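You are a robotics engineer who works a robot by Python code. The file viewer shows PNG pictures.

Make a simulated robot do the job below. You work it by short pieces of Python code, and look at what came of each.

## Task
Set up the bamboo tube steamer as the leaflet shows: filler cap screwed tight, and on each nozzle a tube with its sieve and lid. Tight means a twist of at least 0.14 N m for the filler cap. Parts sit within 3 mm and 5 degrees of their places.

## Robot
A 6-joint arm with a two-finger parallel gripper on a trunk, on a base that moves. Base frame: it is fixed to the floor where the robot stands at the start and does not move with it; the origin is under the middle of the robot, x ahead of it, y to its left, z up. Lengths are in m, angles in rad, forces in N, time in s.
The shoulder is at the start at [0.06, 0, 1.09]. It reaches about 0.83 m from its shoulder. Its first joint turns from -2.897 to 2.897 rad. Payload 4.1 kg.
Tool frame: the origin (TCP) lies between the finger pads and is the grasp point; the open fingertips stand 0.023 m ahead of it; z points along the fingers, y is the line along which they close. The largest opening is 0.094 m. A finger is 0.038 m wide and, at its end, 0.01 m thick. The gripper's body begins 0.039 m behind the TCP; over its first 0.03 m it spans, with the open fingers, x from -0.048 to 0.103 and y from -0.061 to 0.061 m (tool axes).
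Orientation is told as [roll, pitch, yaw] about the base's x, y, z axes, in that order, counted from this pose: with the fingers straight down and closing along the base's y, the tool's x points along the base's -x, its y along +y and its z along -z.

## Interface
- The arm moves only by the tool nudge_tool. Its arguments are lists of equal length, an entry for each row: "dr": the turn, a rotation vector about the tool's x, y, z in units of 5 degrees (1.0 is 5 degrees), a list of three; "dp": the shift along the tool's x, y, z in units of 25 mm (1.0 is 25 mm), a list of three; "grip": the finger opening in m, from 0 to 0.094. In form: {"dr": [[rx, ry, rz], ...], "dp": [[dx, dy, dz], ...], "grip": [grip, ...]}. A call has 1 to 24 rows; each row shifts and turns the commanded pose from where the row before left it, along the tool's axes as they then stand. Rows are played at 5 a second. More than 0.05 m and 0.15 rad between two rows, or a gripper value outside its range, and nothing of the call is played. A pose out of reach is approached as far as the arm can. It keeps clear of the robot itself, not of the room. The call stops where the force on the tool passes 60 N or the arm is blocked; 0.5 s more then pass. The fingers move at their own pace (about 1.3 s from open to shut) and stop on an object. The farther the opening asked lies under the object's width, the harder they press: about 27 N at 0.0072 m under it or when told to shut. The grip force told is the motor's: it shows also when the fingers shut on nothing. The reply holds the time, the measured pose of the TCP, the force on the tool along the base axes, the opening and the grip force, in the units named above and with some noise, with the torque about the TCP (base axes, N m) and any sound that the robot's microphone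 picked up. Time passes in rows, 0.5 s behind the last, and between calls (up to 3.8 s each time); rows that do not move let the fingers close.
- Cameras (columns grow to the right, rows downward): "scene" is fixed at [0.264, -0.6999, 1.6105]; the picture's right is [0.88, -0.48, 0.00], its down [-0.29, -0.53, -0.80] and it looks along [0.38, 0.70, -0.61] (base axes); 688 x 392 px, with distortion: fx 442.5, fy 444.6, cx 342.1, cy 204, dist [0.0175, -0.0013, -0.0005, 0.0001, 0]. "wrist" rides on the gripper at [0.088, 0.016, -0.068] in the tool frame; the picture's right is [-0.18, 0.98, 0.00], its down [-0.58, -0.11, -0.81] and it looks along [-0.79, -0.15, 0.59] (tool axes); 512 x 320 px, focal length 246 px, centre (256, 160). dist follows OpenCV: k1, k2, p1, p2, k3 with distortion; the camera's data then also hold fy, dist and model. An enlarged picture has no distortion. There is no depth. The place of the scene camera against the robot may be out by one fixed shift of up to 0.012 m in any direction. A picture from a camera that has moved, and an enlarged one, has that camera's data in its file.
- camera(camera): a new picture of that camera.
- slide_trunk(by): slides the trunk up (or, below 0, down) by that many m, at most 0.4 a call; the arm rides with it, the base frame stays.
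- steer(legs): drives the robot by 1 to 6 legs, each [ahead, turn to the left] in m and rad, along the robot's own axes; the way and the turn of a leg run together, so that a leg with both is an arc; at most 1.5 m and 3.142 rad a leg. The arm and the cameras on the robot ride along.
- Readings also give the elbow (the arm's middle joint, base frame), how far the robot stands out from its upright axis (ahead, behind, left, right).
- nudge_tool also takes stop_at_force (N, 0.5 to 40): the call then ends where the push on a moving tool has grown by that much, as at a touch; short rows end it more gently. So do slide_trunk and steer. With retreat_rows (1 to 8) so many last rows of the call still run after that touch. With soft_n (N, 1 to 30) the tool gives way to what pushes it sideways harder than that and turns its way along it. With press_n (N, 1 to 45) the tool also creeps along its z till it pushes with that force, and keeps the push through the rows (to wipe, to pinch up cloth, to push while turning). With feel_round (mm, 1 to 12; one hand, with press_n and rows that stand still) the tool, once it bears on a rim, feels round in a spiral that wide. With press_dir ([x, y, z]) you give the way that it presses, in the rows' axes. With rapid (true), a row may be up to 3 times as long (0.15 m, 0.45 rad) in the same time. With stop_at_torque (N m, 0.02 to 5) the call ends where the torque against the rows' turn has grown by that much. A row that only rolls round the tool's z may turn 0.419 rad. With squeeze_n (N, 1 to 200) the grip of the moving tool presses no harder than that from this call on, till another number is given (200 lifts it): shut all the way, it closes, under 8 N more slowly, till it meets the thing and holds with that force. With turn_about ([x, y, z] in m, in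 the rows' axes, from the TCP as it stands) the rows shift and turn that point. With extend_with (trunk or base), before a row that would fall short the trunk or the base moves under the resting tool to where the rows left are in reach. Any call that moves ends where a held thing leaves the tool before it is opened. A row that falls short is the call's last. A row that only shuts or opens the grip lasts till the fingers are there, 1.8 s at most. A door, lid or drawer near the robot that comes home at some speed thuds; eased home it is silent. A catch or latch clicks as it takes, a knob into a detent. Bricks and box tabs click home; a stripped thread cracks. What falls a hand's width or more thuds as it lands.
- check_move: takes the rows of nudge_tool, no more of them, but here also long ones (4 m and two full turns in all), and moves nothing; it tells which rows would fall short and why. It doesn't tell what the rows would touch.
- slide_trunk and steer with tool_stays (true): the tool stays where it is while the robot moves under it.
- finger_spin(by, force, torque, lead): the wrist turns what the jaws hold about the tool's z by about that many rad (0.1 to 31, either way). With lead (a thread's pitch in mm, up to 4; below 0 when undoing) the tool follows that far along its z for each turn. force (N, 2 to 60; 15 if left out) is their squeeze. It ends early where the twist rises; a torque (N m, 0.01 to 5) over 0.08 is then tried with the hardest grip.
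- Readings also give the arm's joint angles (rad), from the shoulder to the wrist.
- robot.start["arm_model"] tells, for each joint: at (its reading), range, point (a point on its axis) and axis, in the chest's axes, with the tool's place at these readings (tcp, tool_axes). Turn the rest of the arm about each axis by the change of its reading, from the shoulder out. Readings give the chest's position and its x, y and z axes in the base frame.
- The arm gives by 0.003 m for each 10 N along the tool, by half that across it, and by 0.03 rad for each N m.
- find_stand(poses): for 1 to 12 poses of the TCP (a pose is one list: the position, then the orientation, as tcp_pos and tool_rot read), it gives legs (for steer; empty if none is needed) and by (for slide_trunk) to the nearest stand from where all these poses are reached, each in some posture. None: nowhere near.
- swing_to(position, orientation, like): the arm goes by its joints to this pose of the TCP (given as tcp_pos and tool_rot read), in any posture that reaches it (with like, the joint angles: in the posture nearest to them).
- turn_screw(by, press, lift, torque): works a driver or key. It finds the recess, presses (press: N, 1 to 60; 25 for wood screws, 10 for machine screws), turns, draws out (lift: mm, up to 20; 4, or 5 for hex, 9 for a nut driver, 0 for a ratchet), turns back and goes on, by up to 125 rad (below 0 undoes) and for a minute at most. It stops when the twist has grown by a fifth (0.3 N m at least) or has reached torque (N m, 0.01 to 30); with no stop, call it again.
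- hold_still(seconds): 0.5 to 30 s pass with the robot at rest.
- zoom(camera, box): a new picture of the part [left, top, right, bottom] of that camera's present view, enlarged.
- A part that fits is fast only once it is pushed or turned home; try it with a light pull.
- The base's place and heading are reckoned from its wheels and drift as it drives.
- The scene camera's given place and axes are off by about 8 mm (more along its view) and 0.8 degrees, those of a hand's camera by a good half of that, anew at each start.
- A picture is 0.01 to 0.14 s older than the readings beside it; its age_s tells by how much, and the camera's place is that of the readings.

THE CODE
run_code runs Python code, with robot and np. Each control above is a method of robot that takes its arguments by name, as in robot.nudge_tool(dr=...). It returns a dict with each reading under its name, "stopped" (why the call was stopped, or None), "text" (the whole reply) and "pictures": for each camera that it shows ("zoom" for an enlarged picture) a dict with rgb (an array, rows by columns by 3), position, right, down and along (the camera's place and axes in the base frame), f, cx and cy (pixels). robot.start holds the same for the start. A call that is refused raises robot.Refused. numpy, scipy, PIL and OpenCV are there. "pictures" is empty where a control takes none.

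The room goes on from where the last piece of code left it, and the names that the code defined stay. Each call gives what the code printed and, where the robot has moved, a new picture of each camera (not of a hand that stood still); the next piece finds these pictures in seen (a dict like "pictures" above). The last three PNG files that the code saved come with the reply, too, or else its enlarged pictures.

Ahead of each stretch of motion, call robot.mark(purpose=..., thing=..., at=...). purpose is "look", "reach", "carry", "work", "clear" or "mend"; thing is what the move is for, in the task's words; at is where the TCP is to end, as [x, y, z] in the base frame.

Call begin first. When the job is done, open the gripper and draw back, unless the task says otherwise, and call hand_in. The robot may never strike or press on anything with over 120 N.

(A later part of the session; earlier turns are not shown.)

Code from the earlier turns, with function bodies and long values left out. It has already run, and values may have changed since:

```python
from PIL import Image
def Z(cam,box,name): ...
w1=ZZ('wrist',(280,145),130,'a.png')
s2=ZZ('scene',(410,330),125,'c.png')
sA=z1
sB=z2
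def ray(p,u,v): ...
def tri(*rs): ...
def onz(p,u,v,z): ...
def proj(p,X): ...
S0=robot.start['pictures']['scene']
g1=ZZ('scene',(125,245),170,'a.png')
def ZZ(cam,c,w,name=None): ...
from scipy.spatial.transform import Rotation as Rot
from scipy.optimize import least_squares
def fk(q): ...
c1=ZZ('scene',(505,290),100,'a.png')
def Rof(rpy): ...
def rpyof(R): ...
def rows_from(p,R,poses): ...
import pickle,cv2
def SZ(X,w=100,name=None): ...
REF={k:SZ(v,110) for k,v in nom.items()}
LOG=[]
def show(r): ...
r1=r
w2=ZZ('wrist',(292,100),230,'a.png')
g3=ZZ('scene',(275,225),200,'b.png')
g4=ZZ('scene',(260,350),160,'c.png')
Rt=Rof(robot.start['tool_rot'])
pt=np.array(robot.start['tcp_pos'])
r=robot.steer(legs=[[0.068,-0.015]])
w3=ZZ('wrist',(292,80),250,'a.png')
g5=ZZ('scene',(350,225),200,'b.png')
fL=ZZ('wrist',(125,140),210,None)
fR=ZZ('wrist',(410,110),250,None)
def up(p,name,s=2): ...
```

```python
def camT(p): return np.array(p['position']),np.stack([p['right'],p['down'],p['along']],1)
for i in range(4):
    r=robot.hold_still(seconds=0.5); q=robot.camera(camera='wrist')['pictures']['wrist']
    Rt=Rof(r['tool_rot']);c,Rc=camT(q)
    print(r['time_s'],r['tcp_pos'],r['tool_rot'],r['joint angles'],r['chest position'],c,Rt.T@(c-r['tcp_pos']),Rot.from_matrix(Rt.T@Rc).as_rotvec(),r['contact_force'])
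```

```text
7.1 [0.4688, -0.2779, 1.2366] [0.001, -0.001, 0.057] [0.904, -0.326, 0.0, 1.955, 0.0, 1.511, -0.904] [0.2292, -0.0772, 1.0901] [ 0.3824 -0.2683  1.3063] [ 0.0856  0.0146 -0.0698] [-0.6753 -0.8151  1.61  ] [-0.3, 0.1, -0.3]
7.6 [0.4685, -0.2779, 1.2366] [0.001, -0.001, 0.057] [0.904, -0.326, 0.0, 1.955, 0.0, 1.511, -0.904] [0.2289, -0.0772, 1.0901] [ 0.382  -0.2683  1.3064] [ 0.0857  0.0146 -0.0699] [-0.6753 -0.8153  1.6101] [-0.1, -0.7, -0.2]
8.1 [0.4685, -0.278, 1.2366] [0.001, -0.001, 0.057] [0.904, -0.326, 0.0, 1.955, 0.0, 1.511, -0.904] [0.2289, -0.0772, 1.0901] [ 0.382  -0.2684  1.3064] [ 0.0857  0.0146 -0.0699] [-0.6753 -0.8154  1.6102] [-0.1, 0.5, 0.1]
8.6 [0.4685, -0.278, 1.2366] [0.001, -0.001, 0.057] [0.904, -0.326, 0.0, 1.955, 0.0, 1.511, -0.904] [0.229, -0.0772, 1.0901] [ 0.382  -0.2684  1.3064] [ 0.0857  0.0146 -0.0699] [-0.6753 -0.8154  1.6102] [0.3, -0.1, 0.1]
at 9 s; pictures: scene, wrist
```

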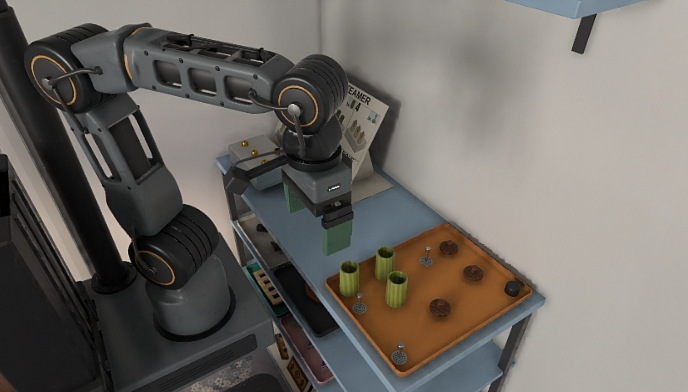

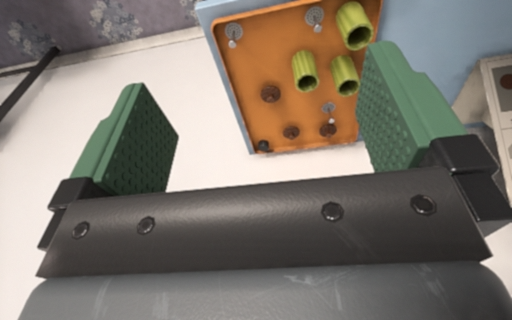

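```python
rr=r
Rt=Rof(rr['tool_rot']);c,Rc=camT(q)
CT0=np.array([0.088,0.016,-0.068]); CR0=Rot.from_rotvec([-0.6753,-0.8154,1.6102]).as_matrix()
def toolcam(p,t=None,R=None):
    t=CT if t is None else t; R=CR if R is None else R
    d=dict(p); d.update(position=t,right=R[:,0],down=R[:,1],along=R[:,2]); return d
CT,CR=CT0.copy(),CR0.copy()
def full(p,u,v): return ((u-p['cx'])/p['f']*246.4+256,(v-p['cy'])/p['f']*246.4+160)
pts=[full(fL,601/2,40/2),full(fL,777/2,300/2),full(fL,395/2,520/2),full(fR,436/2,50/2),full(fR,383/2,322/2),full(fR,642/2,470/2),(81,230),(146,225),(332,211),(423,205)]
FZ=[ZZ('wrist',c,85) for c in pts]
tiles=[]
for p in FZ:
    im=p['rgb'][160-64:160+64,256-64:256+64]; im=cv2.resize(im,None,fx=2.5,fy=2.5,interpolation=cv2.INTER_CUBIC); im=(255*(im/255.)**0.7).astype(np.uint8)
    cv2.drawMarker(im,(160,160),(255,0,0),cv2.MARKER_CROSS,12,1); tiles.append(im)
tiles+= [tiles[0]*0]*2
Image.fromarray(np.vstack([np.hstack(tiles[i*3:i*3+3]) for i in range(2)])).save('a.png')
Image.fromarray(np.vstack([np.hstack(tiles[6+i*2:8+i*2]) for i in range(2)])).save('b.png')
print(np.array(pts)); print(proj(toolcam(q),np.array([[.019,-.047,.023],[-.019,-.047,.023],[.019,-.047,-.02],[.019,.047,.023],[-.019,.047,.023],[.019,.047,-.02]])))
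print([(p['f'],p['cx'],p['cy'],p['rgb'].shape) for p in FZ])
```

```text
[[143.2393  82.5565]
 [179.3358 135.8809]
 [100.9899 181.0016]
 [368.4572  44.0758]
 [355.5171 110.4856]
 [418.7529 146.6204]
 [ 81.     230.    ]
 [146.     225.    ]
 [332.     211.    ]
 [423.     205.    ]]
[[153.3004 105.0719]
 [185.7604 153.1258]
 [124.7857 182.2365]
 [358.5329  73.7913]
 [348.321  133.8667]
 [391.6262 154.5151]]
[(1484.2, 935.5, 626.5, (320, 512, 3)), (1484.2, 718.0, 305.5, (320, 512, 3)), (1482.1, 1188.3, 33.7, (320, 512, 3)), (1484.2, -421.6, 858.4, (320, 512, 3)), (1484.2, -343.3, 458.5, (320, 512, 3)), (1484.2, -724.6, 240.4, (320, 512, 3)), (1482.1, 1308.6, -261.1, (320, 512, 3)), (1482.1, 917.7, -231.0, (320, 512, 3)), (1482.1, -201.1, -146.8, (320, 512, 3)), (1482.1, -748.5, -110.7, (320, 512, 3))]
at 9 s; pictures: a.png, b.png
```

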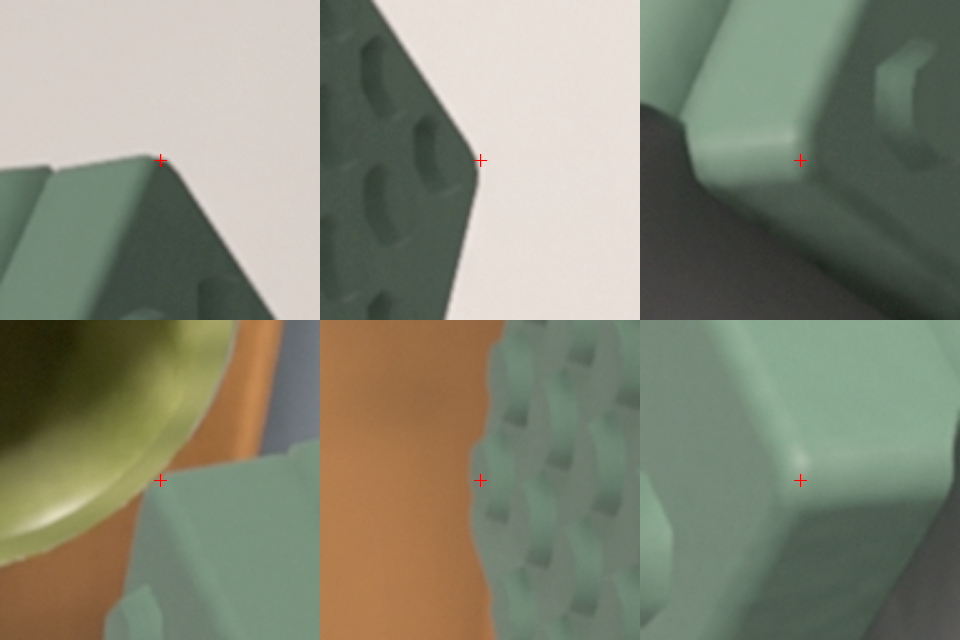

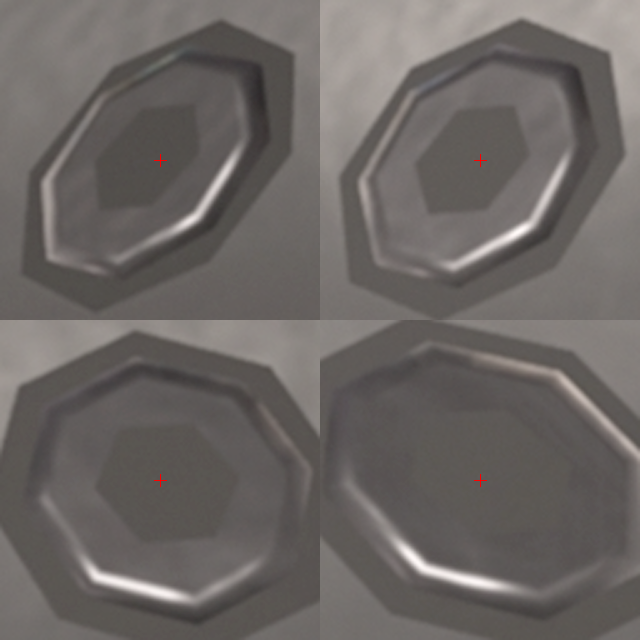

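```python
k=1/2.5/6.02
off=np.array([(2,-7),(2,0),(0,0),(-6,-8),(0,0),(-3,-3),(-13,-2),(-9,-1),(7,3),(11,-4)])*k
FP=np.array(pts)+off
qq=toolcam(q)
for a,b in [(0,3),(1,4),(2,5)]:
    o,d1=ray(qq,*FP[a]);o,d2=ray(qq,*FP[b])
    s=np.linalg.lstsq(np.stack([-d1,d2],1),np.array([0,0.095,0]),rcond=None)[0]
    print(o+d1*s[0],o+d2*s[1])
for a,b,w in [(6,9,0.08),(7,8,0.04)]:
    o,d1=ray(qq,*FP[a]);o,d2=ray(qq,*FP[b])
    print([o+d*(0.022-o[0])/d[0] for d in(d1,d2)])
```

```text
[ 0.0307 -0.0457  0.0247] [0.0309 0.0493 0.0248]
[-0.0059 -0.0454  0.025 ] [-0.005   0.0496  0.0259]
[ 0.0302 -0.0458 -0.0263] [ 0.0303  0.0492 -0.0261]
[array([ 0.022 , -0.0543, -0.039 ]), array([ 0.022 ,  0.0484, -0.0391])]
[array([ 0.022 , -0.0313, -0.0389]), array([ 0.022 ,  0.0251, -0.039 ])]
at 9 s; pictures: none, as the robot has not moved
```

```python
from scipy.ndimage import map_coordinates,gaussian_filter,gaussian_filter1d
CT=np.array([0.0754,0.0142,-0.069])
CH=np.array([0.2293,-0.0781,1.090]); CHY=0.0572
def est_tool(r,p=None):
    "fused tool pose from tcp reading, camera reading"
    R1=Rof(r['tool_rot']);P=[np.array(r['tcp_pos'])];Rs=[R1]
    if p is not None:
        c,Rc=camT(p); R2=Rot.from_matrix(Rc@CR0.T).as_matrix(); Rs.append(R2); P.append(c-R2@CT0)
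    return np.mean(P,0),Rot.from_matrix(np.array(Rs)).mean().as_matrix()
def wcam(p,T,t=None,R=None):
    t=CT if t is None else t; R=CR if R is None else R
    d=dict(p);Rw=T[1]@R; d.update(position=T[0]+T[1]@t,right=Rw[:,0],down=Rw[:,1],along=Rw[:,2]); return d
SC0,SR0=camT(S0); SR0=Rot.from_matrix(SR0).as_matrix(); SC,SR=SC0.copy(),SR0.copy()
def scam(p,t=None,R=None):
    t=SC if t is None else t; R=SR if R is None else R
    d=dict(p); d.update(position=t,right=R[:,0],down=R[:,1],along=R[:,2]); return d
def ortho(p,X,half=0.03,n=240):
    g=(np.arange(n)-(n-1)/2)*2*half/n
    # picture: up = +x, right = -y
    P=np.stack([X[0]-g[:,None]+0*g[None],X[1]-g[None]+0*g[:,None],np.full((n,n),X[2])],-1)
    uv=proj(p,P).astype(np.float32)-0.5
    return cv2.remap(p['rgb'],uv[...,0],uv[...,1],cv2.INTER_CUBIC)
def sample(p,P,img=None):
    uv=proj(p,P)-0.5; im=p['rgb'].astype(np.float32) if img is None else img
    return cv2.remap(im,uv[...,0].astype(np.float32),uv[...,1].astype(np.float32),cv2.INTER_CUBIC)
def tile(p,X,rs=(),half=0.03,n=240,label='',g=0.6):
    im=ortho(p,X,half,n); im=(255*(im/255.)**g).astype(np.uint8)
    for r_ in rs:
        for a in np.arange(0,360,15): 
            cv2.circle(im,(int(round(16*((n-1)/2+r_*n/2/half*np.cos(np.radians(a))))),int(round(16*((n-1)/2+r_*n/2/half*np.sin(np.radians(a)))))),12,(255,0,255),-1,cv2.LINE_AA,4)
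    cv2.drawMarker(im,(n//2,n//2),(255,0,0),cv2.MARKER_CROSS,8,1); cv2.putText(im,label,(3,14),0,.5,(255,255,255),1); return im
def sheet(ts,name,nc=4):
    ts=list(ts)+[ts[0]*0]*((-len(ts))%nc); Image.fromarray(np.vstack([np.hstack(ts[i:i+nc]) for i in range(0,len(ts),nc)])).save(name)
STOPS=[]
def stop(r):
    q=robot.camera(camera='wrist')['pictures']['wrist']; T=est_tool(r,q)
    s=dict(r=r,T=T,q=q,z={},i=len(STOPS)); STOPS.append(s); return s
def WZ(s,X,size=0.07,key=None,name=None):
    c=wcam(s['q'],s['T']); uv=proj(c,X); d=(np.array(X)-c['position'])@c['along']
    if d<0.02 or not(0<uv[0]<512 and 0<uv[1]<260): return None
    w=float(np.clip(size/d*246.4*1.6,85,512)); p=ZZ('wrist',uv,w,name)
    if key: s['z'][key]=p
    return wcam(p,s['T'])
st0=stop(rr)
LM=dict(s1=onz(sA,270,349,0.882),s2=onz(s2,284,345,0.882),s3=onz(sA,635,92,0.882),tA=onz(sA,215,125,.948),tB=onz(sA,415,44,.948),tC=onz(sA,479,183,.948),
 l1=onz(s2,515,40,.905),l2=onz(sB,371,168,.905),l3=onz(sB,230,24,.905),cap=onz(c1,402,163,0.898))
ts=[];tw=[]
for k_,X in LM.items():
    ts.append(tile(REF[k_],X,label=k_)); p=WZ(st0,X,key=k_); tw.append(tile(p,X,label=k_,g=.8))
sheet(ts,'a.png');sheet(tw,'b.png')
```

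```text
at 9 s; pictures: a.png, b.png
```

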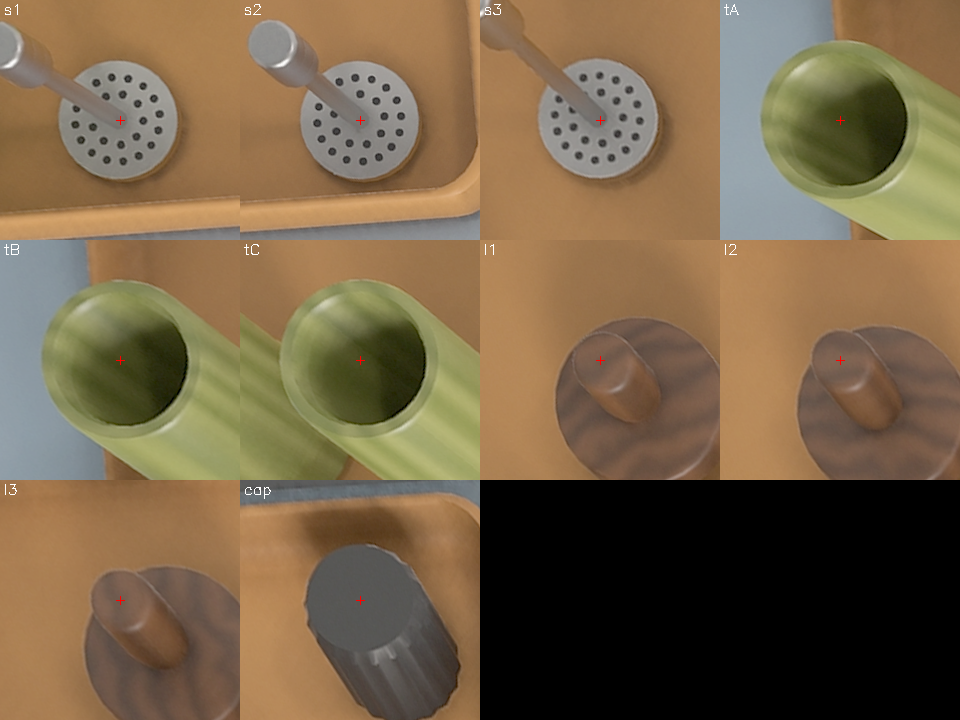

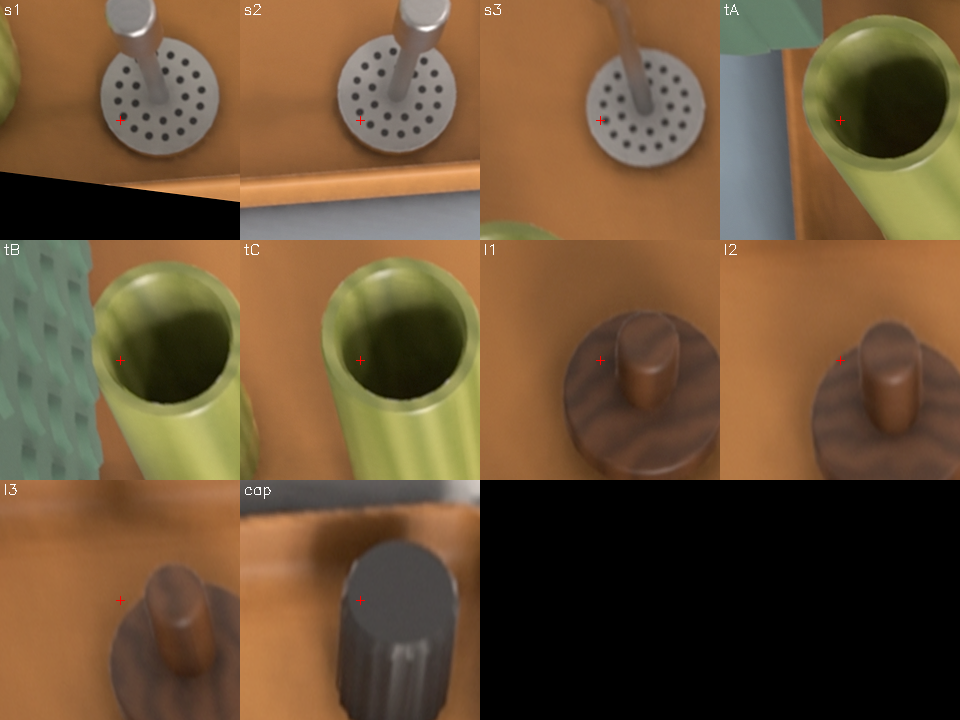

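```python
from scipy.interpolate import CubicSpline,PchipInterpolator
from scipy.spatial.transform import Slerp
CUR=dict(p=st0['T'][0].copy(),R=st0['T'][1].copy(),g=0.094)
def rounded(pts,rad):
    pts=[np.array(p,float) for p in pts]; out=[pts[0]]
    rad=[rad]*len(pts) if np.isscalar(rad) else [0]+list(rad)
    for i in range(1,len(pts)-1):
        a,b,c=pts[i-1],pts[i],pts[i+1];la,lc=np.linalg.norm(a-b),np.linalg.norm(c-b)
        ra=min(rad[i],la*(.9 if i==1 else .5));rc=min(rad[i],lc*(.9 if i==len(pts)-2 else .5))
        A=b+(a-b)/la*ra;C=b+(c-b)/lc*rc
        out+=[(1-t)**2*A+2*t*(1-t)*b+t*t*C for t in np.linspace(0,1,15)]
    out.append(pts[-1]); return np.array(out)
def plan(way,R2=None,g=None,step=0.045,rad=0.05,rot=(0,1),gr=(0,1),start=None,nmin=2):
    p0,R1,g0=(CUR['p'],CUR['R'],CUR['g']) if start is None else start
    R2=R1 if R2 is None else R2; g=g0 if g is None else g
    P=rounded([p0]+list(way),rad); s=np.r_[0,np.cumsum(np.linalg.norm(np.diff(P,axis=0),axis=1))]; L=s[-1]
    rv=Rot.from_matrix(R2@R1.T).as_rotvec(); ang=np.linalg.norm(rv)
    for n in range(nmin,80):
        i=np.arange(n); w=np.minimum(1,np.minimum((i+.7)/2.7,(n-i-.4)/3.)); u=np.cumsum(w)/w.sum(); du=w.max()/w.sum()
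        if du*L<=step and du*ang/(rot[1]-rot[0])<=0.14: break
    ramp=lambda x,ab: float(np.clip((x-ab[0])/(ab[1]-ab[0]),0,1))
    poses=[(np.array([np.interp(x*L,s,P[:,j]) for j in range(3)]),Rot.from_rotvec(rv*ramp(x,rot)).as_matrix()@R1) for x in u]
    return poses,[float(g0+(g-g0)*ramp(x,gr)) for x in u]
def brief(r):
    print({k:r[k] for k in ('time_s','tcp_pos','tool_rot','contact_force','moment','gripper_width','gripper_force','joint angles','chest position','stopped') if k in r})
    known=('time_s','tcp_pos','tool_rot','contact_force','moment','gripper_width','gripper_force','joint angles','chest','elbow','trunk travel','robot x','stands out')
    ex=[l for l in r['text'].split('\n') if not l.startswith(known)]
    if ex: print('  ',ex)
def play(poses,gs,check=True,**kw):
    r=None
    for i in range(0,len(poses),24):
        ps,g_=poses[i:i+24],gs[i:i+24]
        dr,dp=rows_from(CUR['p'],CUR['R'],ps)
        if check:
            t=robot.check_move(dr=dr,dp=dp,grip=g_)['text']
            if 'every row is in reach' not in t: raise RuntimeError(t)
        r=robot.nudge_tool(dr=dr,dp=dp,grip=g_,**kw); LOG.append((ps[-1],r)); brief(r)
        CUR.update(p=ps[-1][0],R=ps[-1][1],g=g_[-1])
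        if r['stopped'] or any(k in kw for k in('press_n','soft_n')):
            CUR['p'],CUR['R']=est_tool(r,robot.camera(camera='wrist')['pictures']['wrist'])
            if r['stopped']: break
    return r
def go(way,R2=None,g=None,kw={},**k): return play(*plan(way,R2,g,**k),**kw)
def err(s): print('meas',s['T'][0],rpyof(s['T'][1]),'meas-cmd mm',1000*(s['T'][0]-CUR['p']),'rot',Rot.from_matrix(s['T'][1]@CUR['R'].T).as_rotvec())
robot.mark(purpose='reach',thing='filler cap',at=[0.895,-0.312,0.908])
r=go([[0.64,-0.292,1.10]],Rof([0,-0.025,0.06]),0.066)
st1=stop(r);err(st1)
tw=[]
for k_,X in LM.items():
    p=WZ(st1,X+[0.004,-0.01,0],key=k_)
    if p is not None: tw.append(tile(p,X,label=k_,g=.8))
sheet(tw,'a.png')
st1['sg']=SZ(st1['T'][0],130,'b.png')
```

```text
{'time_s': 10.7, 'tcp_pos': [0.6393, -0.291, 1.0992], 'tool_rot': [-0.005, -0.02, 0.059], 'contact_force': [0.7, 0.3, -0.6], 'moment': [-0.01, -0.02, 0.0], 'gripper_width': 0.0669, 'gripper_force': 0.0, 'joint angles': [0.616, 0.176, 0.0, 1.847, 0.009, 1.1, -0.62], 'chest position': [0.2289, -0.0772, 1.0901], 'stopped': None}
   ["joints allow a turn about the tool's z of: [3.491, -2.269]"]
meas [ 0.6401 -0.291   1.1006] [-0.0046 -0.0218  0.0574] meas-cmd mm [0.1224 0.9684 0.5798] rot [-0.0047  0.0029 -0.0027]
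at 11 s; pictures: scene, wrist, a.png, b.png
```

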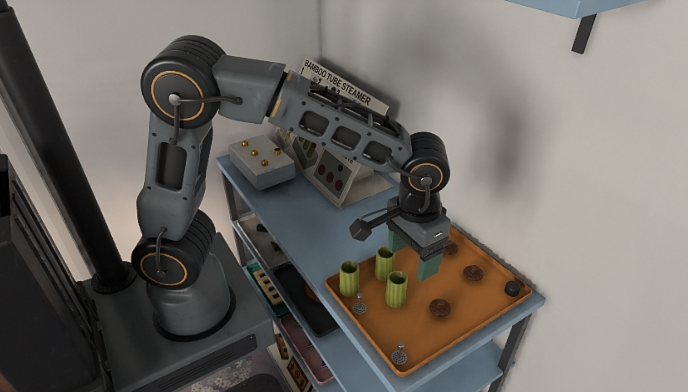

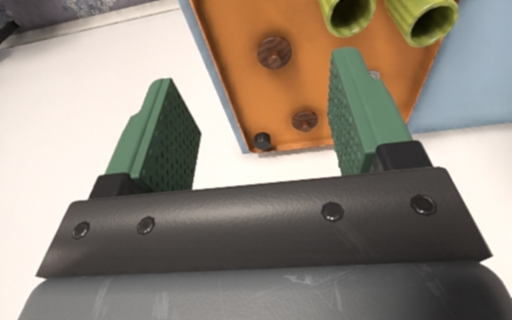

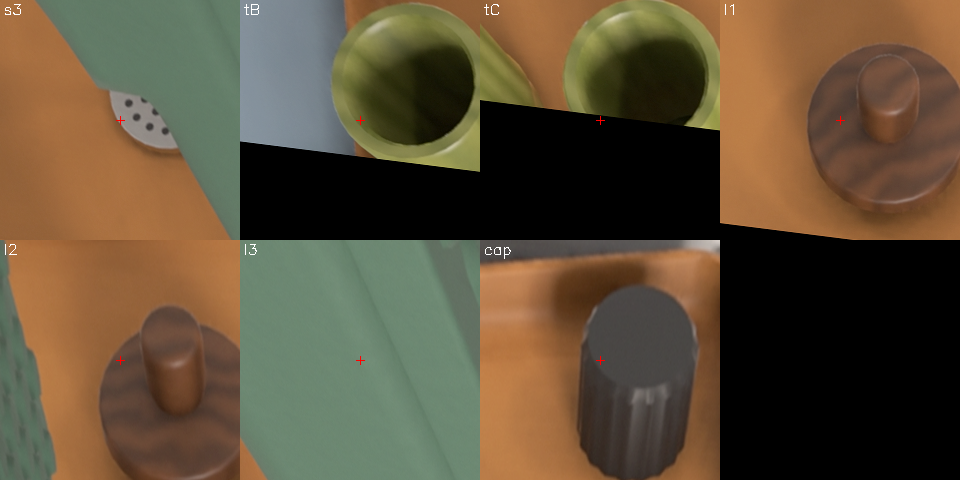

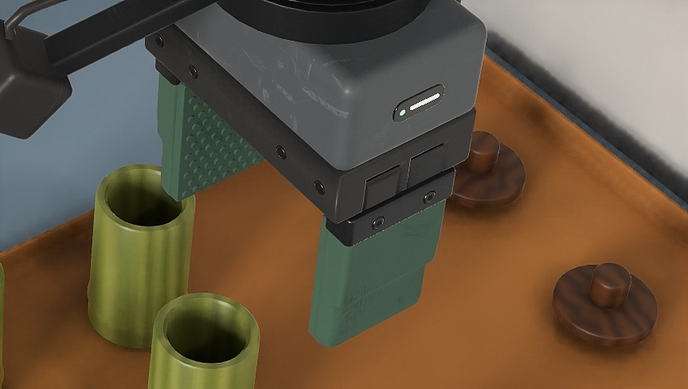

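```python
Rcap=Rof([0,-0.061,0.06])
r=go([[0.80,-0.306,1.02],[0.882,-0.312,0.965]],Rcap,0.042)
st2=stop(r);err(st2)
p=WZ(st2,LM['cap']+[0.003,-0.01,-0.005],size=0.10,key='cap'); up(p,'a.png')
st2['sg']=SZ(st2['T'][0]+[0,0,-0.01],160,'b.png')
sheet([tile(p,LM['cap'],half=0.05,n=500)],'c.png',1)
```

```text
{'time_s': 12.9, 'tcp_pos': [0.8811, -0.312, 0.9635], 'tool_rot': [-0.006, -0.056, 0.058], 'contact_force': [0.0, 0.8, -0.5], 'moment': [0.01, -0.01, 0.04], 'gripper_width': 0.0419, 'gripper_force': 0.1, 'joint angles': [0.443, 1.103, 0.0, 0.747, 0.021, 1.239, -0.45], 'chest position': [0.2289, -0.0772, 1.0901], 'stopped': None}
   ["joints allow a turn about the tool's z of: [3.316, -2.443]"]
meas [ 0.8821 -0.3115  0.9652] [-0.0051 -0.0573  0.0578] meas-cmd mm [0.107  0.4642 0.17  ] rot [-0.0053  0.0034 -0.0025]
at 13 s; pictures: scene, wrist, a.png, b.png, c.png
```

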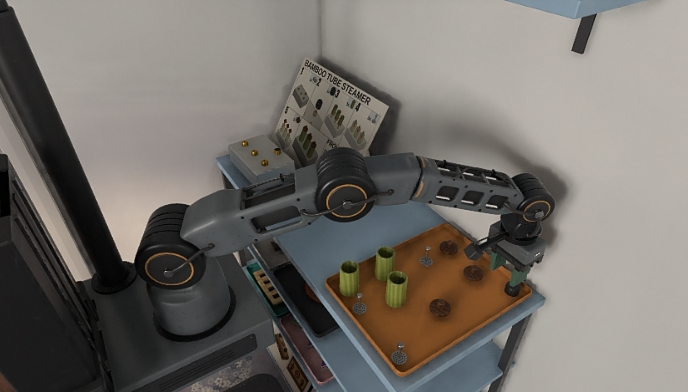

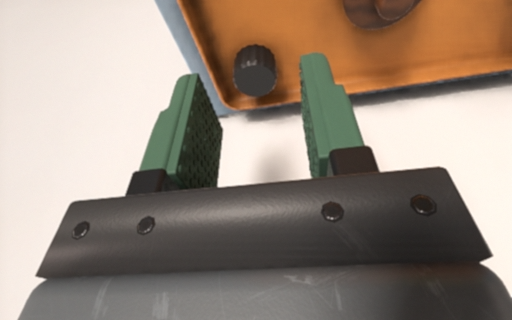

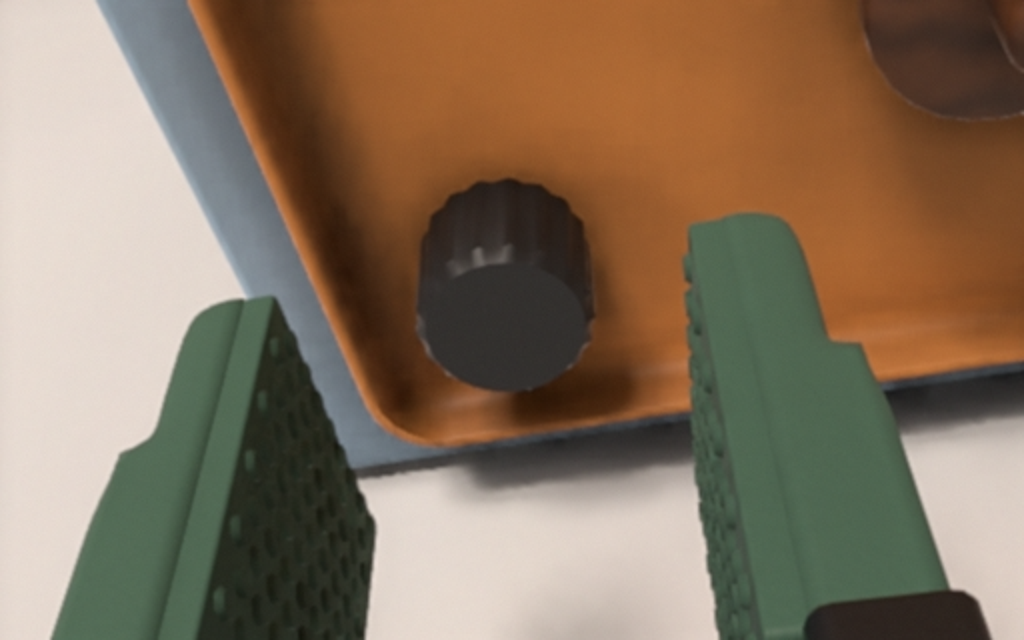

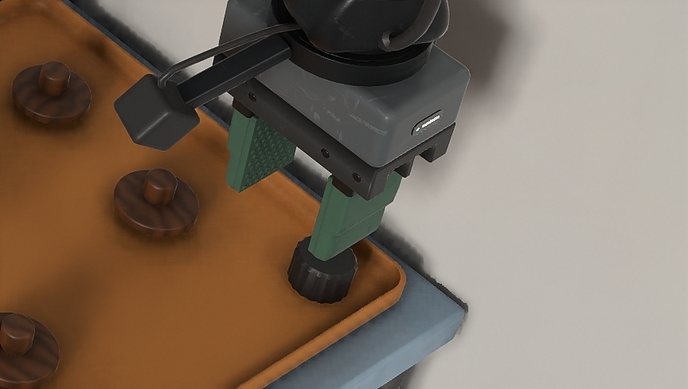

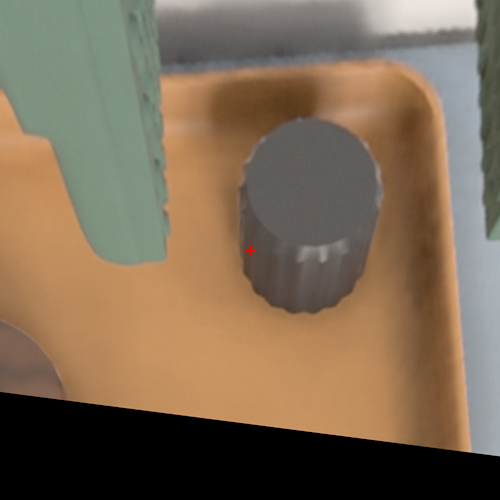

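```python
def edgeprof(p,X,rs,angs):
    P=np.stack([X[0]+rs[None]*np.cos(angs)[:,None],X[1]+rs[None]*np.sin(angs)[:,None],np.full((len(angs),len(rs)),X[2])],-1)
    I=np.log(np.maximum(sample(p,P),0)+12)
    uv=proj(p,P);H,W=p['rgb'].shape[:2]; ok=((uv[...,0]>3)&(uv[...,0]<W-3)&(uv[...,1]>3)&(uv[...,1]<H-3)).all(1)
    px=np.linalg.norm(np.array(X)-p['position'])/p['f']
    G=np.linalg.norm(gaussian_filter1d(I,max(1,1.0*px/(rs[1]-rs[0])),axis=1,order=1,mode='nearest'),axis=2)*px/(rs[1]-rs[0])
    return G*ok[:,None]
def fitc(p,X,rings,wins=(0.002,0.001,0.0007),free=False,mask=None):
    "rings: (radius,dz,a0,a1) angles in deg from the direction away from the camera"
    X=np.array(X,float); sc=1.0
    for w in wins:
        az=np.arctan2(X[1]-p['position'][1],X[0]-p['position'][0]); E=[]
        for r_,dz,a0,a1 in rings:
            angs=az+np.radians(np.arange(a0,a1+.1,3.)); rs=r_*sc+np.linspace(-w,w,61)
            G=edgeprof(p,X+[0,0,dz],rs,angs); j=G.argmax(1); g=G.max(1); ok=(j>1)&(j<59)&(g>0.012)
            for a,jj,gg in zip(angs[ok],j[ok],g[ok]):
                e=[X[0]+rs[jj]*np.cos(a),X[1]+rs[jj]*np.sin(a),X[2]+dz]
                if mask is None or mask(e): E.append(e+[r_,min(gg,.1)/.1])
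        E=np.array(E)
        f=lambda v:(np.hypot(E[:,0]-v[0],E[:,1]-v[1])-E[:,3]*(v[2] if free else 1))*np.sqrt(E[:,4])
        o=least_squares(lambda v:np.r_[f(v),(v[2]-1)*1e-4],[X[0],X[1],sc],loss='cauchy',f_scale=w/6,x_scale=[1e-3,1e-3,.05]); X[:2]=o.x[:2]; sc=o.x[2]
    return X,sc,E,float(np.median(np.abs(f(o.x))))
def tileE(p,X,E,half=0.03,n=240,label='',g=.7):
    im=tile(p,X,(),half,n,label,g)
    for e in E:
        Y=onz(p,*proj(p,e[:3]),X[2]); u=int(round((n-1)/2-(Y[1]-X[1])*n/2/half));v=int(round((n-1)/2-(Y[0]-X[0])*n/2/half))
        if 0<=u<n and 0<=v<n: im[v,u]=(255,0,255)
    return im
RING=dict(s=[(0.0148,0,25,110),(0.0148,0,-110,-25)],t=[(0.020,-0.0008,-85,85),(0.0165,-0.0005,100,260)],cap=[(0.0132,0,-25,25),(0.0132,0,120,240)],l=[(0.021,0,30,90),(0.021,0,-90,-30)])
def ring(k): return RING['cap' if k=='cap' else k[0]]
def T2(X,u,v,half=.03,n=240): return np.array(X)+[-(v-n/2)*2*half/n,-(u-n/2)*2*half/n,0]
OBS=[];ts=[]
def addobs(k,src,p,X0,rings=None,**kw):
    X,sc,E,res=fitc(p,X0,rings or ring(k),free=True,**kw); uv=proj(p,X); d=np.linalg.norm(X-p['position'])
    OBS[:]=[o for o in OBS if not(o['k']==k and o['src']==src)]
    OBS.append(dict(k=k,src=src,n=np.array([(uv[0]-p['cx'])/p['f'],(uv[1]-p['cy'])/p['f']]),size=sc/d))
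    ts.append(tileE(p,X,E,label=f'{k} {src}')); print(k,src,X,round(sc,3),len(E),round(res*1000,3)); return X
def lidc(p,Xk): # knob top -> disc centre guess
    return np.array([Xk[0],Xk[1],Xk[2]-0.015])
for k_,X in LM.items():
    addobs(k_,'S',scam(REF[k_]),lidc(0,X) if k_[0]=='l' else X)
for k_,(u,v) in dict(s1=(160,96),s2=(157,93),s3=(165,107),tA=(162,94),tC=(161,97),l1=(167,103),l2=(170,111),l3=(175,115),cap=(159,115)).items():
    X=T2(LM[k_],u,v); addobs(k_,0,wcam(st0['z'][k_],st0['T']),lidc(0,X) if k_[0]=='l' else X)
for k_,(u,v) in dict(tB=(170,81),tC=(163,77),l1=(168,86),l2=(171,96),cap=(160,98)).items():
    X=T2(LM[k_],u,v); addobs(k_,1,wcam(st1['z'][k_],st1['T']),lidc(0,X) if k_[0]=='l' else X)
addobs('cap',2,wcam(st2['z']['cap'],st2['T']),T2(LM['cap'],312,182,.05,500))
sheet(ts[:12],'a.png');sheet(ts[12:],'b.png')
```

```text
s1 S [ 0.5821 -0.1879  0.882 ] 0.998 58 0.043
s2 S [ 0.5888 -0.3233  0.882 ] 0.995 58 0.027
s3 S [ 0.7877 -0.1427  0.882 ] 1.005 58 0.045
tA S [ 0.5891 -0.1319  0.948 ] 1.01 111 0.062
tB S [ 0.6803 -0.1309  0.948 ] 1.011 111 0.094
tC S [ 0.6607 -0.2042  0.948 ] 1.015 111 0.071
l1 S [ 0.7264 -0.27    0.89  ] 1.018 42 0.045
l2 S [ 0.8533 -0.2278  0.89  ] 1.014 42 0.048
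l3 S [ 0.8589 -0.1364  0.89  ] 1.017 42 0.08
cap S [ 0.8962 -0.3028  0.898 ] 1.02 58 0.041
s1 0 [ 0.5879 -0.1984  0.882 ] 1.002 58 0.022
s2 0 [ 0.5954 -0.3327  0.882 ] 1.005 58 0.025
s3 0 [ 0.7902 -0.1547  0.882 ] 1.004 58 0.036
tA 0 [ 0.596  -0.1428  0.948 ] 0.991 111 0.113
tC 0 [ 0.667  -0.2148  0.948 ] 0.987 111 0.129
l1 0 [ 0.731 -0.281  0.89 ] 1.012 42 0.052
l2 0 [ 0.8553 -0.2397  0.89  ] 1.001 42 0.054
l3 0 [ 0.8599 -0.1498  0.89  ] 1.003 42 0.049
cap 0 [ 0.8977 -0.3127  0.898 ] 0.987 54 0.078
tB 1 [ 0.6901 -0.1431  0.948 ] 0.989 111 0.084
tC 1 [ 0.6716 -0.2151  0.948 ] 0.981 80 0.093
l1 1 [ 0.7355 -0.2812  0.89  ] 1.01 42 0.043
l2 1 [ 0.8592 -0.24    0.89  ] 1.004 42 0.053
cap 1 [ 0.9014 -0.3128  0.898 ] 0.978 55 0.065
cap 2 [ 0.9092 -0.315   0.898 ] 0.972 58 0.057
at 13 s; pictures: a.png, b.png
```

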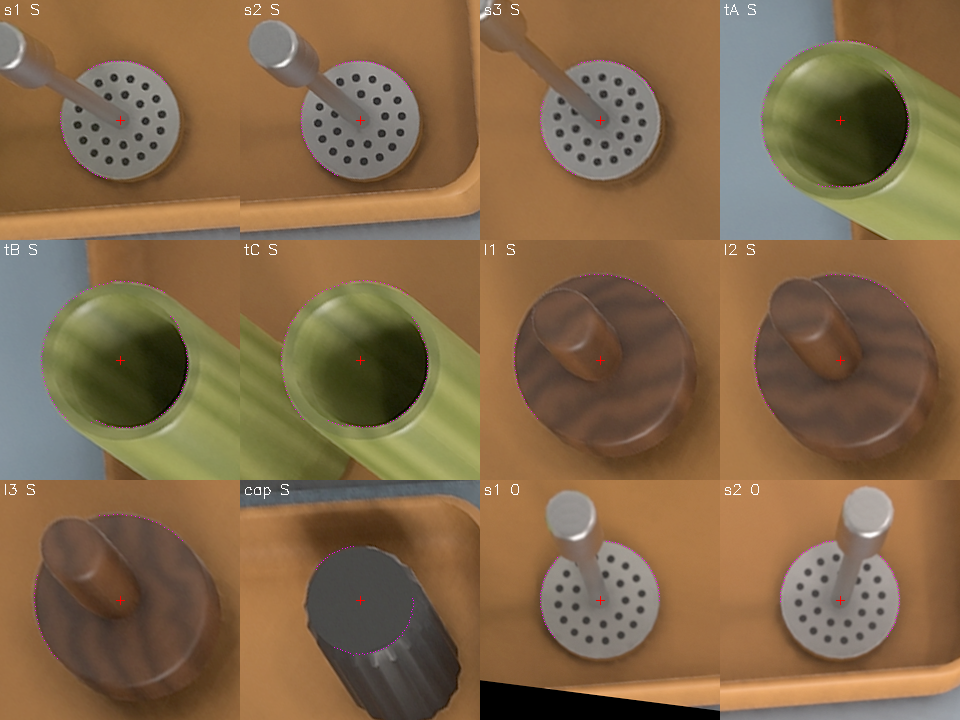

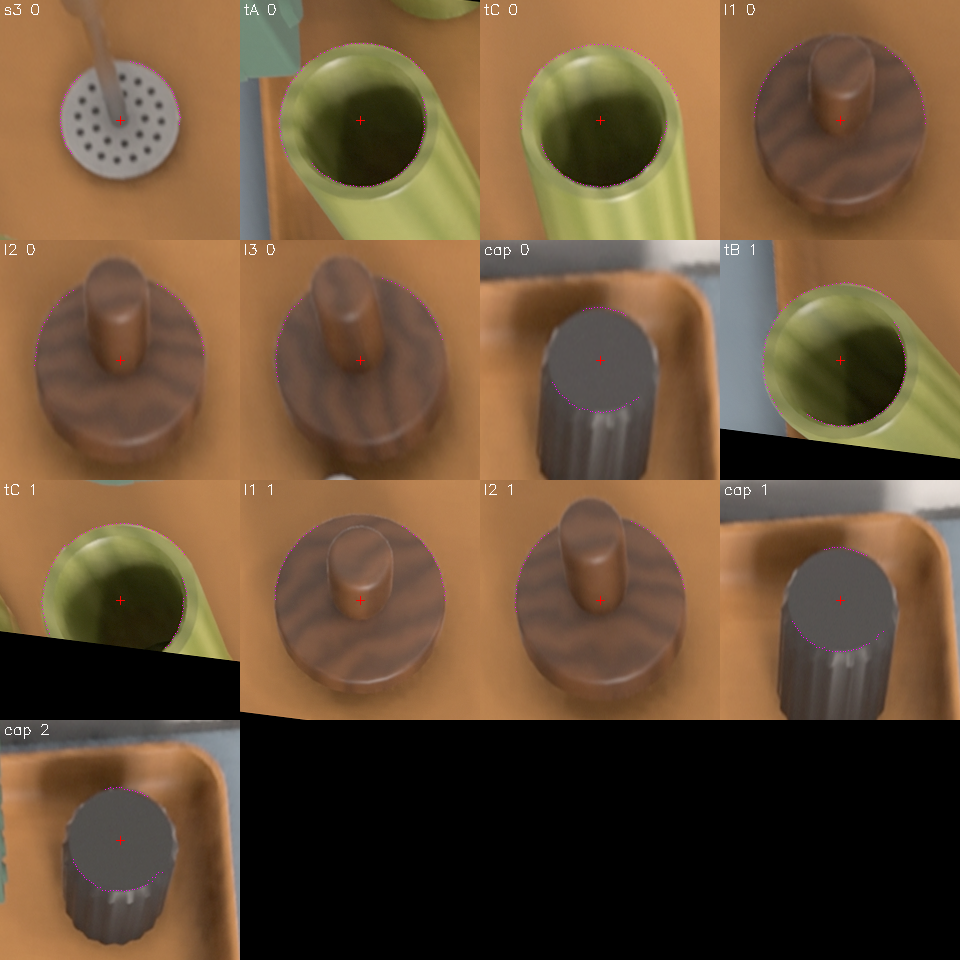

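```python
st0['sg']=g5
st2['sg2']=SZ(st2['T'][0]+[-0.01,0,0.02],110)
def crops(p,uvs,h=12,s=8,g=.55):
    out=[]
    for u,v in uvs:
        M=np.array([[1/s,0,u-0.5-h+0.5/s],[0,1/s,v-0.5-h+0.5/s]]); im=cv2.warpAffine(p['rgb'],M,(2*h*s,2*h*s),flags=cv2.INTER_CUBIC|cv2.WARP_INVERSE_MAP)
        im=(255*(im/255.)**g).astype(np.uint8); cv2.drawMarker(im,(h*s,h*s),(255,0,0),cv2.MARKER_CROSS,8,1); out.append(im)
    return out
cv_=lambda a,b,u,v:((u-a['cx'])/a['f']*b['f']+b['cx'],(v-a['cy'])/a['f']*b['f']+b['cy'])
U0=[(119,35),(138,58),(192,113),(213,139)];U1=[(160,39),(194,71),(281,152),(320,187)];U2=[cv_(st2['sg'],st2['sg2'],*x) for x in [(252,97),(273,114),(326,153),(357,177)]]
sheet(crops(g5,U0)+crops(st1['sg'],U1)+crops(st2['sg2'],U2),'a.png'); print(np.array(U2)); up(st2['sg2'],'b.png')
```

```text
[[208.8987 107.9641]
 [239.4331 132.6824]
 [316.4961 189.3891]
 [361.5707 224.2856]]
at 13 s; pictures: a.png, b.png
```

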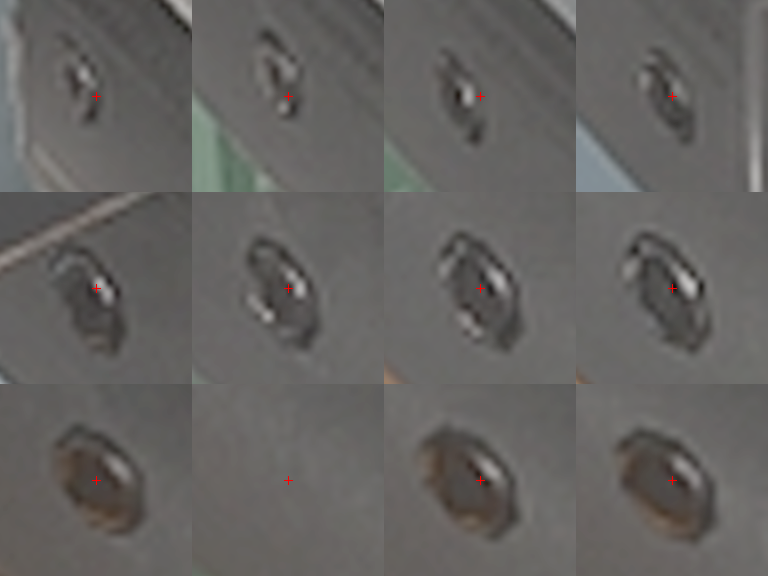

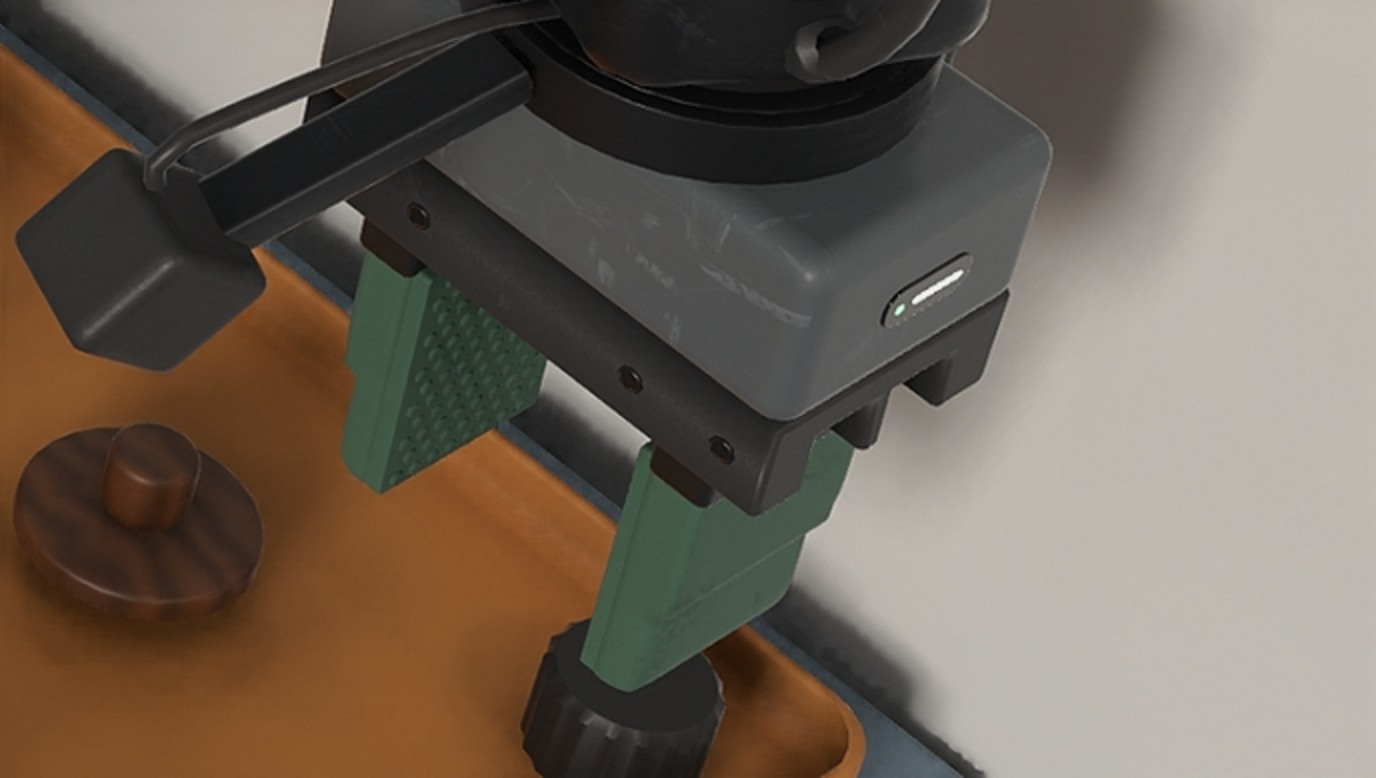

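```python
GOBS=[]
def addg(si,p,j,u,v,sig=0.7): GOBS.append(dict(src=si,j=j,n=np.array([(u-p['cx'])/p['f'],(v-p['cy'])/p['f']]),sig=sig/p['f']))
for j,(uv,o) in enumerate(zip(U0,[(-20,-17),(-13,-21),(-22,2),(-8,1)])): addg(0,g5,j,uv[0]+o[0]/8,uv[1]+o[1]/8,6)
for j,(uv,o) in enumerate(zip(U1,[(-8,12),(-7,7),(-3,5),(-7,6)])): addg(1,st1['sg'],j,uv[0]+o[0]/8,uv[1]+o[1]/8)
for j,uv,o in [(1,U2[0],(0,0)),(2,U2[2],(-13,3)),(3,U2[3],(-9,6))]: addg(2,st2['sg2'],j,uv[0]+o[0]/8,uv[1]+o[1]/8)
def cls(k): return k if k in('cap','fil') else k[0]
X0=dict((k,(lidc(0,v) if k[0]=='l' else v.copy())) for k,v in LM.items())
EXTRA=[]
def BA(fsig=0.004,verbose=True):
    global CT,CR,SC,SR,OBJ,TP,FW,FS,GP,CS
    keys=sorted({o['k'] for o in OBS});cl=sorted({cls(k) for k in keys});ss=sorted({o['src'] for o in OBS+GOBS if o['src']!='S'})
    names={};x0=[]
    def add(n,v): names[n]=slice(len(x0),len(x0)+len(v)); x0.extend(v)
    add('ct',[0.0754,0.0142,-0.069]);add('cr',[0,0,0]);add('sc',[0,0,0]);add('sr',[0,0,0]);add('f',[0,0]);add('g',[0.0183,0.0475,0.024,-0.027,0.026,0.0384,0.021,-0.047])
    for k in keys: add(k,list(X0[k][:2]))
    for c in cl: add('z'+c,[[X0[k][2] for k in keys if cls(k)==c][0],1.])
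    for s in ss: add(s,[0]*6)
    def res(x,det=False):
        V={n:x[s] for n,s in names.items()};cr=Rot.from_rotvec(V['cr']).as_matrix()@CR0;sr=Rot.from_rotvec(V['sr']).as_matrix()@SR0;sc=SC0+V['sc']
        tp={s:(STOPS[s]['T'][0]+V[s][:3],Rot.from_rotvec(V[s][3:]).as_matrix()@STOPS[s]['T'][1]) for s in ss}
        w,y,zt,zb,xs,y1,y2,zs_=V['g'];out=[(V['ct']-CT0)/0.01,V['cr']/0.01,V['sc']/0.02,V['sr']/0.015,V['f']/fsig,[(w-.0185)/.001,(y-.0475)/.0007,(zt-.0235)/.001]]
        for s in ss: out+=[V[s][:3]/0.0006,V[s][3:]/0.0012]
        G=np.array([[w,-y,zt],[-w,-y,zt],[w,-y,zb],[w,y,zt],[-w,y,zt],[w,y,zb],[xs,-y1,zs_],[xs,-y2,zs_],[xs,y2,zs_],[xs,y1,zs_]])
        c=(G-V['ct'])@cr; e=(c[:,:2]/c[:,2:]*246.4*(1+V['f'][0])+[256,160]-FP)/np.array([.4,.4,.5,.4,1.5,.5,.3,.3,.3,.3])[:,None]; out.append(e.ravel())
        if det: print('fingers',e.ravel().round(1))
        for o in GOBS:
            T=tp[o['src']];c=(T[0]+T[1]@G[9-o['j']]-sc)@sr; out.append((c[:2]/c[2]*(1+V['f'][1])-o['n'])/o['sig'])
            if det and np.abs(out[-1]).max()>2: print('g',o['src'],o['j'],out[-1].round(1))
        obj={k:np.r_[V[k],V['z'+cls(k)][0]] for k in keys}
        for o in OBS:
            X=obj[o['k']]
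            if o['src']=='S': c=(X-sc)@sr;f=1+V['f'][1]
            else: T=tp[o['src']];c=((X-T[0])@T[1]-V['ct'])@cr;f=1+V['f'][0]
            d=np.linalg.norm(c); sg=o.get('sig',0.0004 if o['k'][0]=='l' else 0.0002)
            out.append(np.r_[(c[:2]/c[2]*f-o['n'])*c[2]/sg,(V['z'+cls(o['k'])][1]*f/d/o['size']-1)/o.get('ssig',0.01)])
            if det and np.abs(out[-1]).max()>2: print(o['k'],o['src'],out[-1].round(1))
        for e in EXTRA: out.append(e(V,obj))
        if det: return V,cr,sr,sc,tp,obj
        return np.concatenate(out)
    o=least_squares(res,np.array(x0,float),x_scale=1e-3,loss='soft_l1',f_scale=2)
    V,CR,SR,SC,TP,OBJ=res(o.x,True);CT=V['ct'];FW,FS=1+V['f'];GP=V['g'];CS={c:V['z'+c][1] for c in cl}
    sd=np.sqrt(np.diag(np.linalg.inv(o.jac.T@o.jac)))
    print('cost',round(o.cost,1),'n',len(o.fun)-len(o.x))
    for n,s in names.items():
        if verbose or not isinstance(n,int): print(n,(V[n]*1000).round(1),'+-',(sd[s]*1000).round(1))
BA()
```

```text
fingers [-0.1 -0.4 -0.5 -0.1  0.1 -0.7 -0.2  0.2 -0.2  1.5  0.2  0.6  0.2 -0.1 -0.1  0.4 -0.1  0.3  0.1 -0.5]
cost 13.7 n 84
ct [ 77.1  14.8 -69.3] +- [0.6 0.1 1.2]
cr [  2.2 -11.1   3.4] +- [1.  1.8 1.4]
sc [ 9.9 -9.2 13. ] +- [2.  2.6 3. ]
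sr [-10.5   4.1  -2.3] +- [1.8 1.8 1.9]
f [-0.  -0.4] +- [2.7 3.6]
g [ 18.5  47.9  23.5 -27.9  26.5  39.3  21.6 -47.7] +- [0.2 0.4 1.  1.1 0.5 0.2 0.1 1.2]
cap [ 913.5 -315.4] +- [1.  0.6]
l1 [ 740.6 -282.2] +- [0.9 0.6]
l2 [ 868.7 -240.3] +- [1.1 0.7]
l3 [ 873.8 -148.5] +- [1.2 0.9]
s1 [ 595.2 -197.6] +- [0.9 0.6]
s2 [ 602.4 -334.4] +- [0.9 0.5]
s3 [ 803.4 -153.1] +- [1.  0.8]
tA [ 602.2 -141.1] +- [0.9 0.7]
tB [ 694.3 -140.6] +- [0.9 0.8]
tC [ 675.  -214.4] +- [0.9 0.5]
zcap [ 893.7 1016.8] +- [1.4 6.8]
zl [ 886.3 1028.8] +- [1.5 5.1]
zs [ 876.4 1020.2] +- [1.4 5.4]
zt [ 944.4 1015.2] +- [1.4 5.6]
0 [ 0.1  0.3 -0.   0.1 -0.2  0.1] +- [0.5 0.5 0.5 1.  1.  0.9]
1 [-0.  -0.5  0.  -0.1  0.  -0. ] +- [0.4 0.4 0.4 1.  0.9 1. ]
2 [-0.1  0.2 -0.   0.2  0.1  0. ] +- [0.6 0.5 0.5 1.2 1.1 1.2]
at 13 s; pictures: none, as the robot has not moved
```

```python
def wcam(p,T,t=None,R=None):
    d=dict(p);Rw=T[1]@CR; d.update(position=T[0]+T[1]@CT,right=Rw[:,0],down=Rw[:,1],along=Rw[:,2]); return d
def circ(X,r,n=72,R=np.eye(3)): 
    a=np.linspace(0,2*np.pi,n,endpoint=False); return np.array(X)+np.stack([r*np.cos(a),r*np.sin(a),0*a],1)@R.T
def over(p,sets,name=None,s=2,g=.7):
    im=cv2.resize(p['rgb'],None,fx=s,fy=s,interpolation=cv2.INTER_CUBIC); im=(255*(im/255.)**g).astype(np.uint8)
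    cols=[(255,0,255),(0,255,255),(255,255,0),(255,0,0),(0,0,255),(255,255,255)]
    for i,P in enumerate(sets):
        for u,v in np.atleast_2d(proj(p,np.array(P))):
            if abs(u)<5000 and abs(v)<5000: cv2.circle(im,(int(round((u*s-.5)*16)),int(round((v*s-.5)*16))),14,cols[i%6],-1,cv2.LINE_AA,4)
    if name: Image.fromarray(im).save(name)
    return im
pw=wcam(st2['z']['cap'],TP[2]); ps=scam(c1); C=OBJ['cap']
for z in (0.880,0.884,0.888,0.892):
    print(z,'wrist outer',onz(pw,188/2,0,z),onz(pw,362/2,395/2,z),' scene inner top',onz(ps,238,388,z),onz(ps,512,212,z),'back outer w',onz(pw,600/2,425/2,z),'s',onz(ps,400,87,z))
over(pw,[circ(C,0.0134),circ(C-[0,0,0.020],0.015),circ(C-[0,0,0.002],0.015)],'a.png')
over(ps,[circ(C,0.0134),circ(C-[0,0,0.020],0.015),circ(C-[0,0,0.002],0.015)],'b.png')
```

```text
0.88 wrist outer [ 0.8625 -0.3531  0.88  ] [ 0.9366 -0.3477  0.88  ]  scene inner top [ 0.815  -0.3497  0.88  ] [ 0.9403 -0.3398  0.88  ] back outer w [ 0.9512 -0.301   0.88  ] s [ 0.9491 -0.2833  0.88  ]
0.884 wrist outer [ 0.8608 -0.3517  0.884 ] [ 0.933  -0.3464  0.884 ]  scene inner top [ 0.8121 -0.3517  0.884 ] [ 0.9367 -0.3418  0.884 ] back outer w [ 0.9472 -0.301   0.884 ] s [ 0.9455 -0.2856  0.884 ]
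0.888 wrist outer [ 0.8592 -0.3503  0.888 ] [ 0.9293 -0.3452  0.888 ]  scene inner top [ 0.8092 -0.3536  0.888 ] [ 0.9331 -0.3437  0.888 ] back outer w [ 0.9432 -0.301   0.888 ] s [ 0.9418 -0.2878  0.888 ]
0.892 wrist outer [ 0.8575 -0.3489  0.892 ] [ 0.9257 -0.3439  0.892 ]  scene inner top [ 0.8063 -0.3555  0.892 ] [ 0.9295 -0.3457  0.892 ] back outer w [ 0.9391 -0.301   0.892 ] s [ 0.9382 -0.2901  0.892 ]
at 13 s; pictures: a.png, b.png
```

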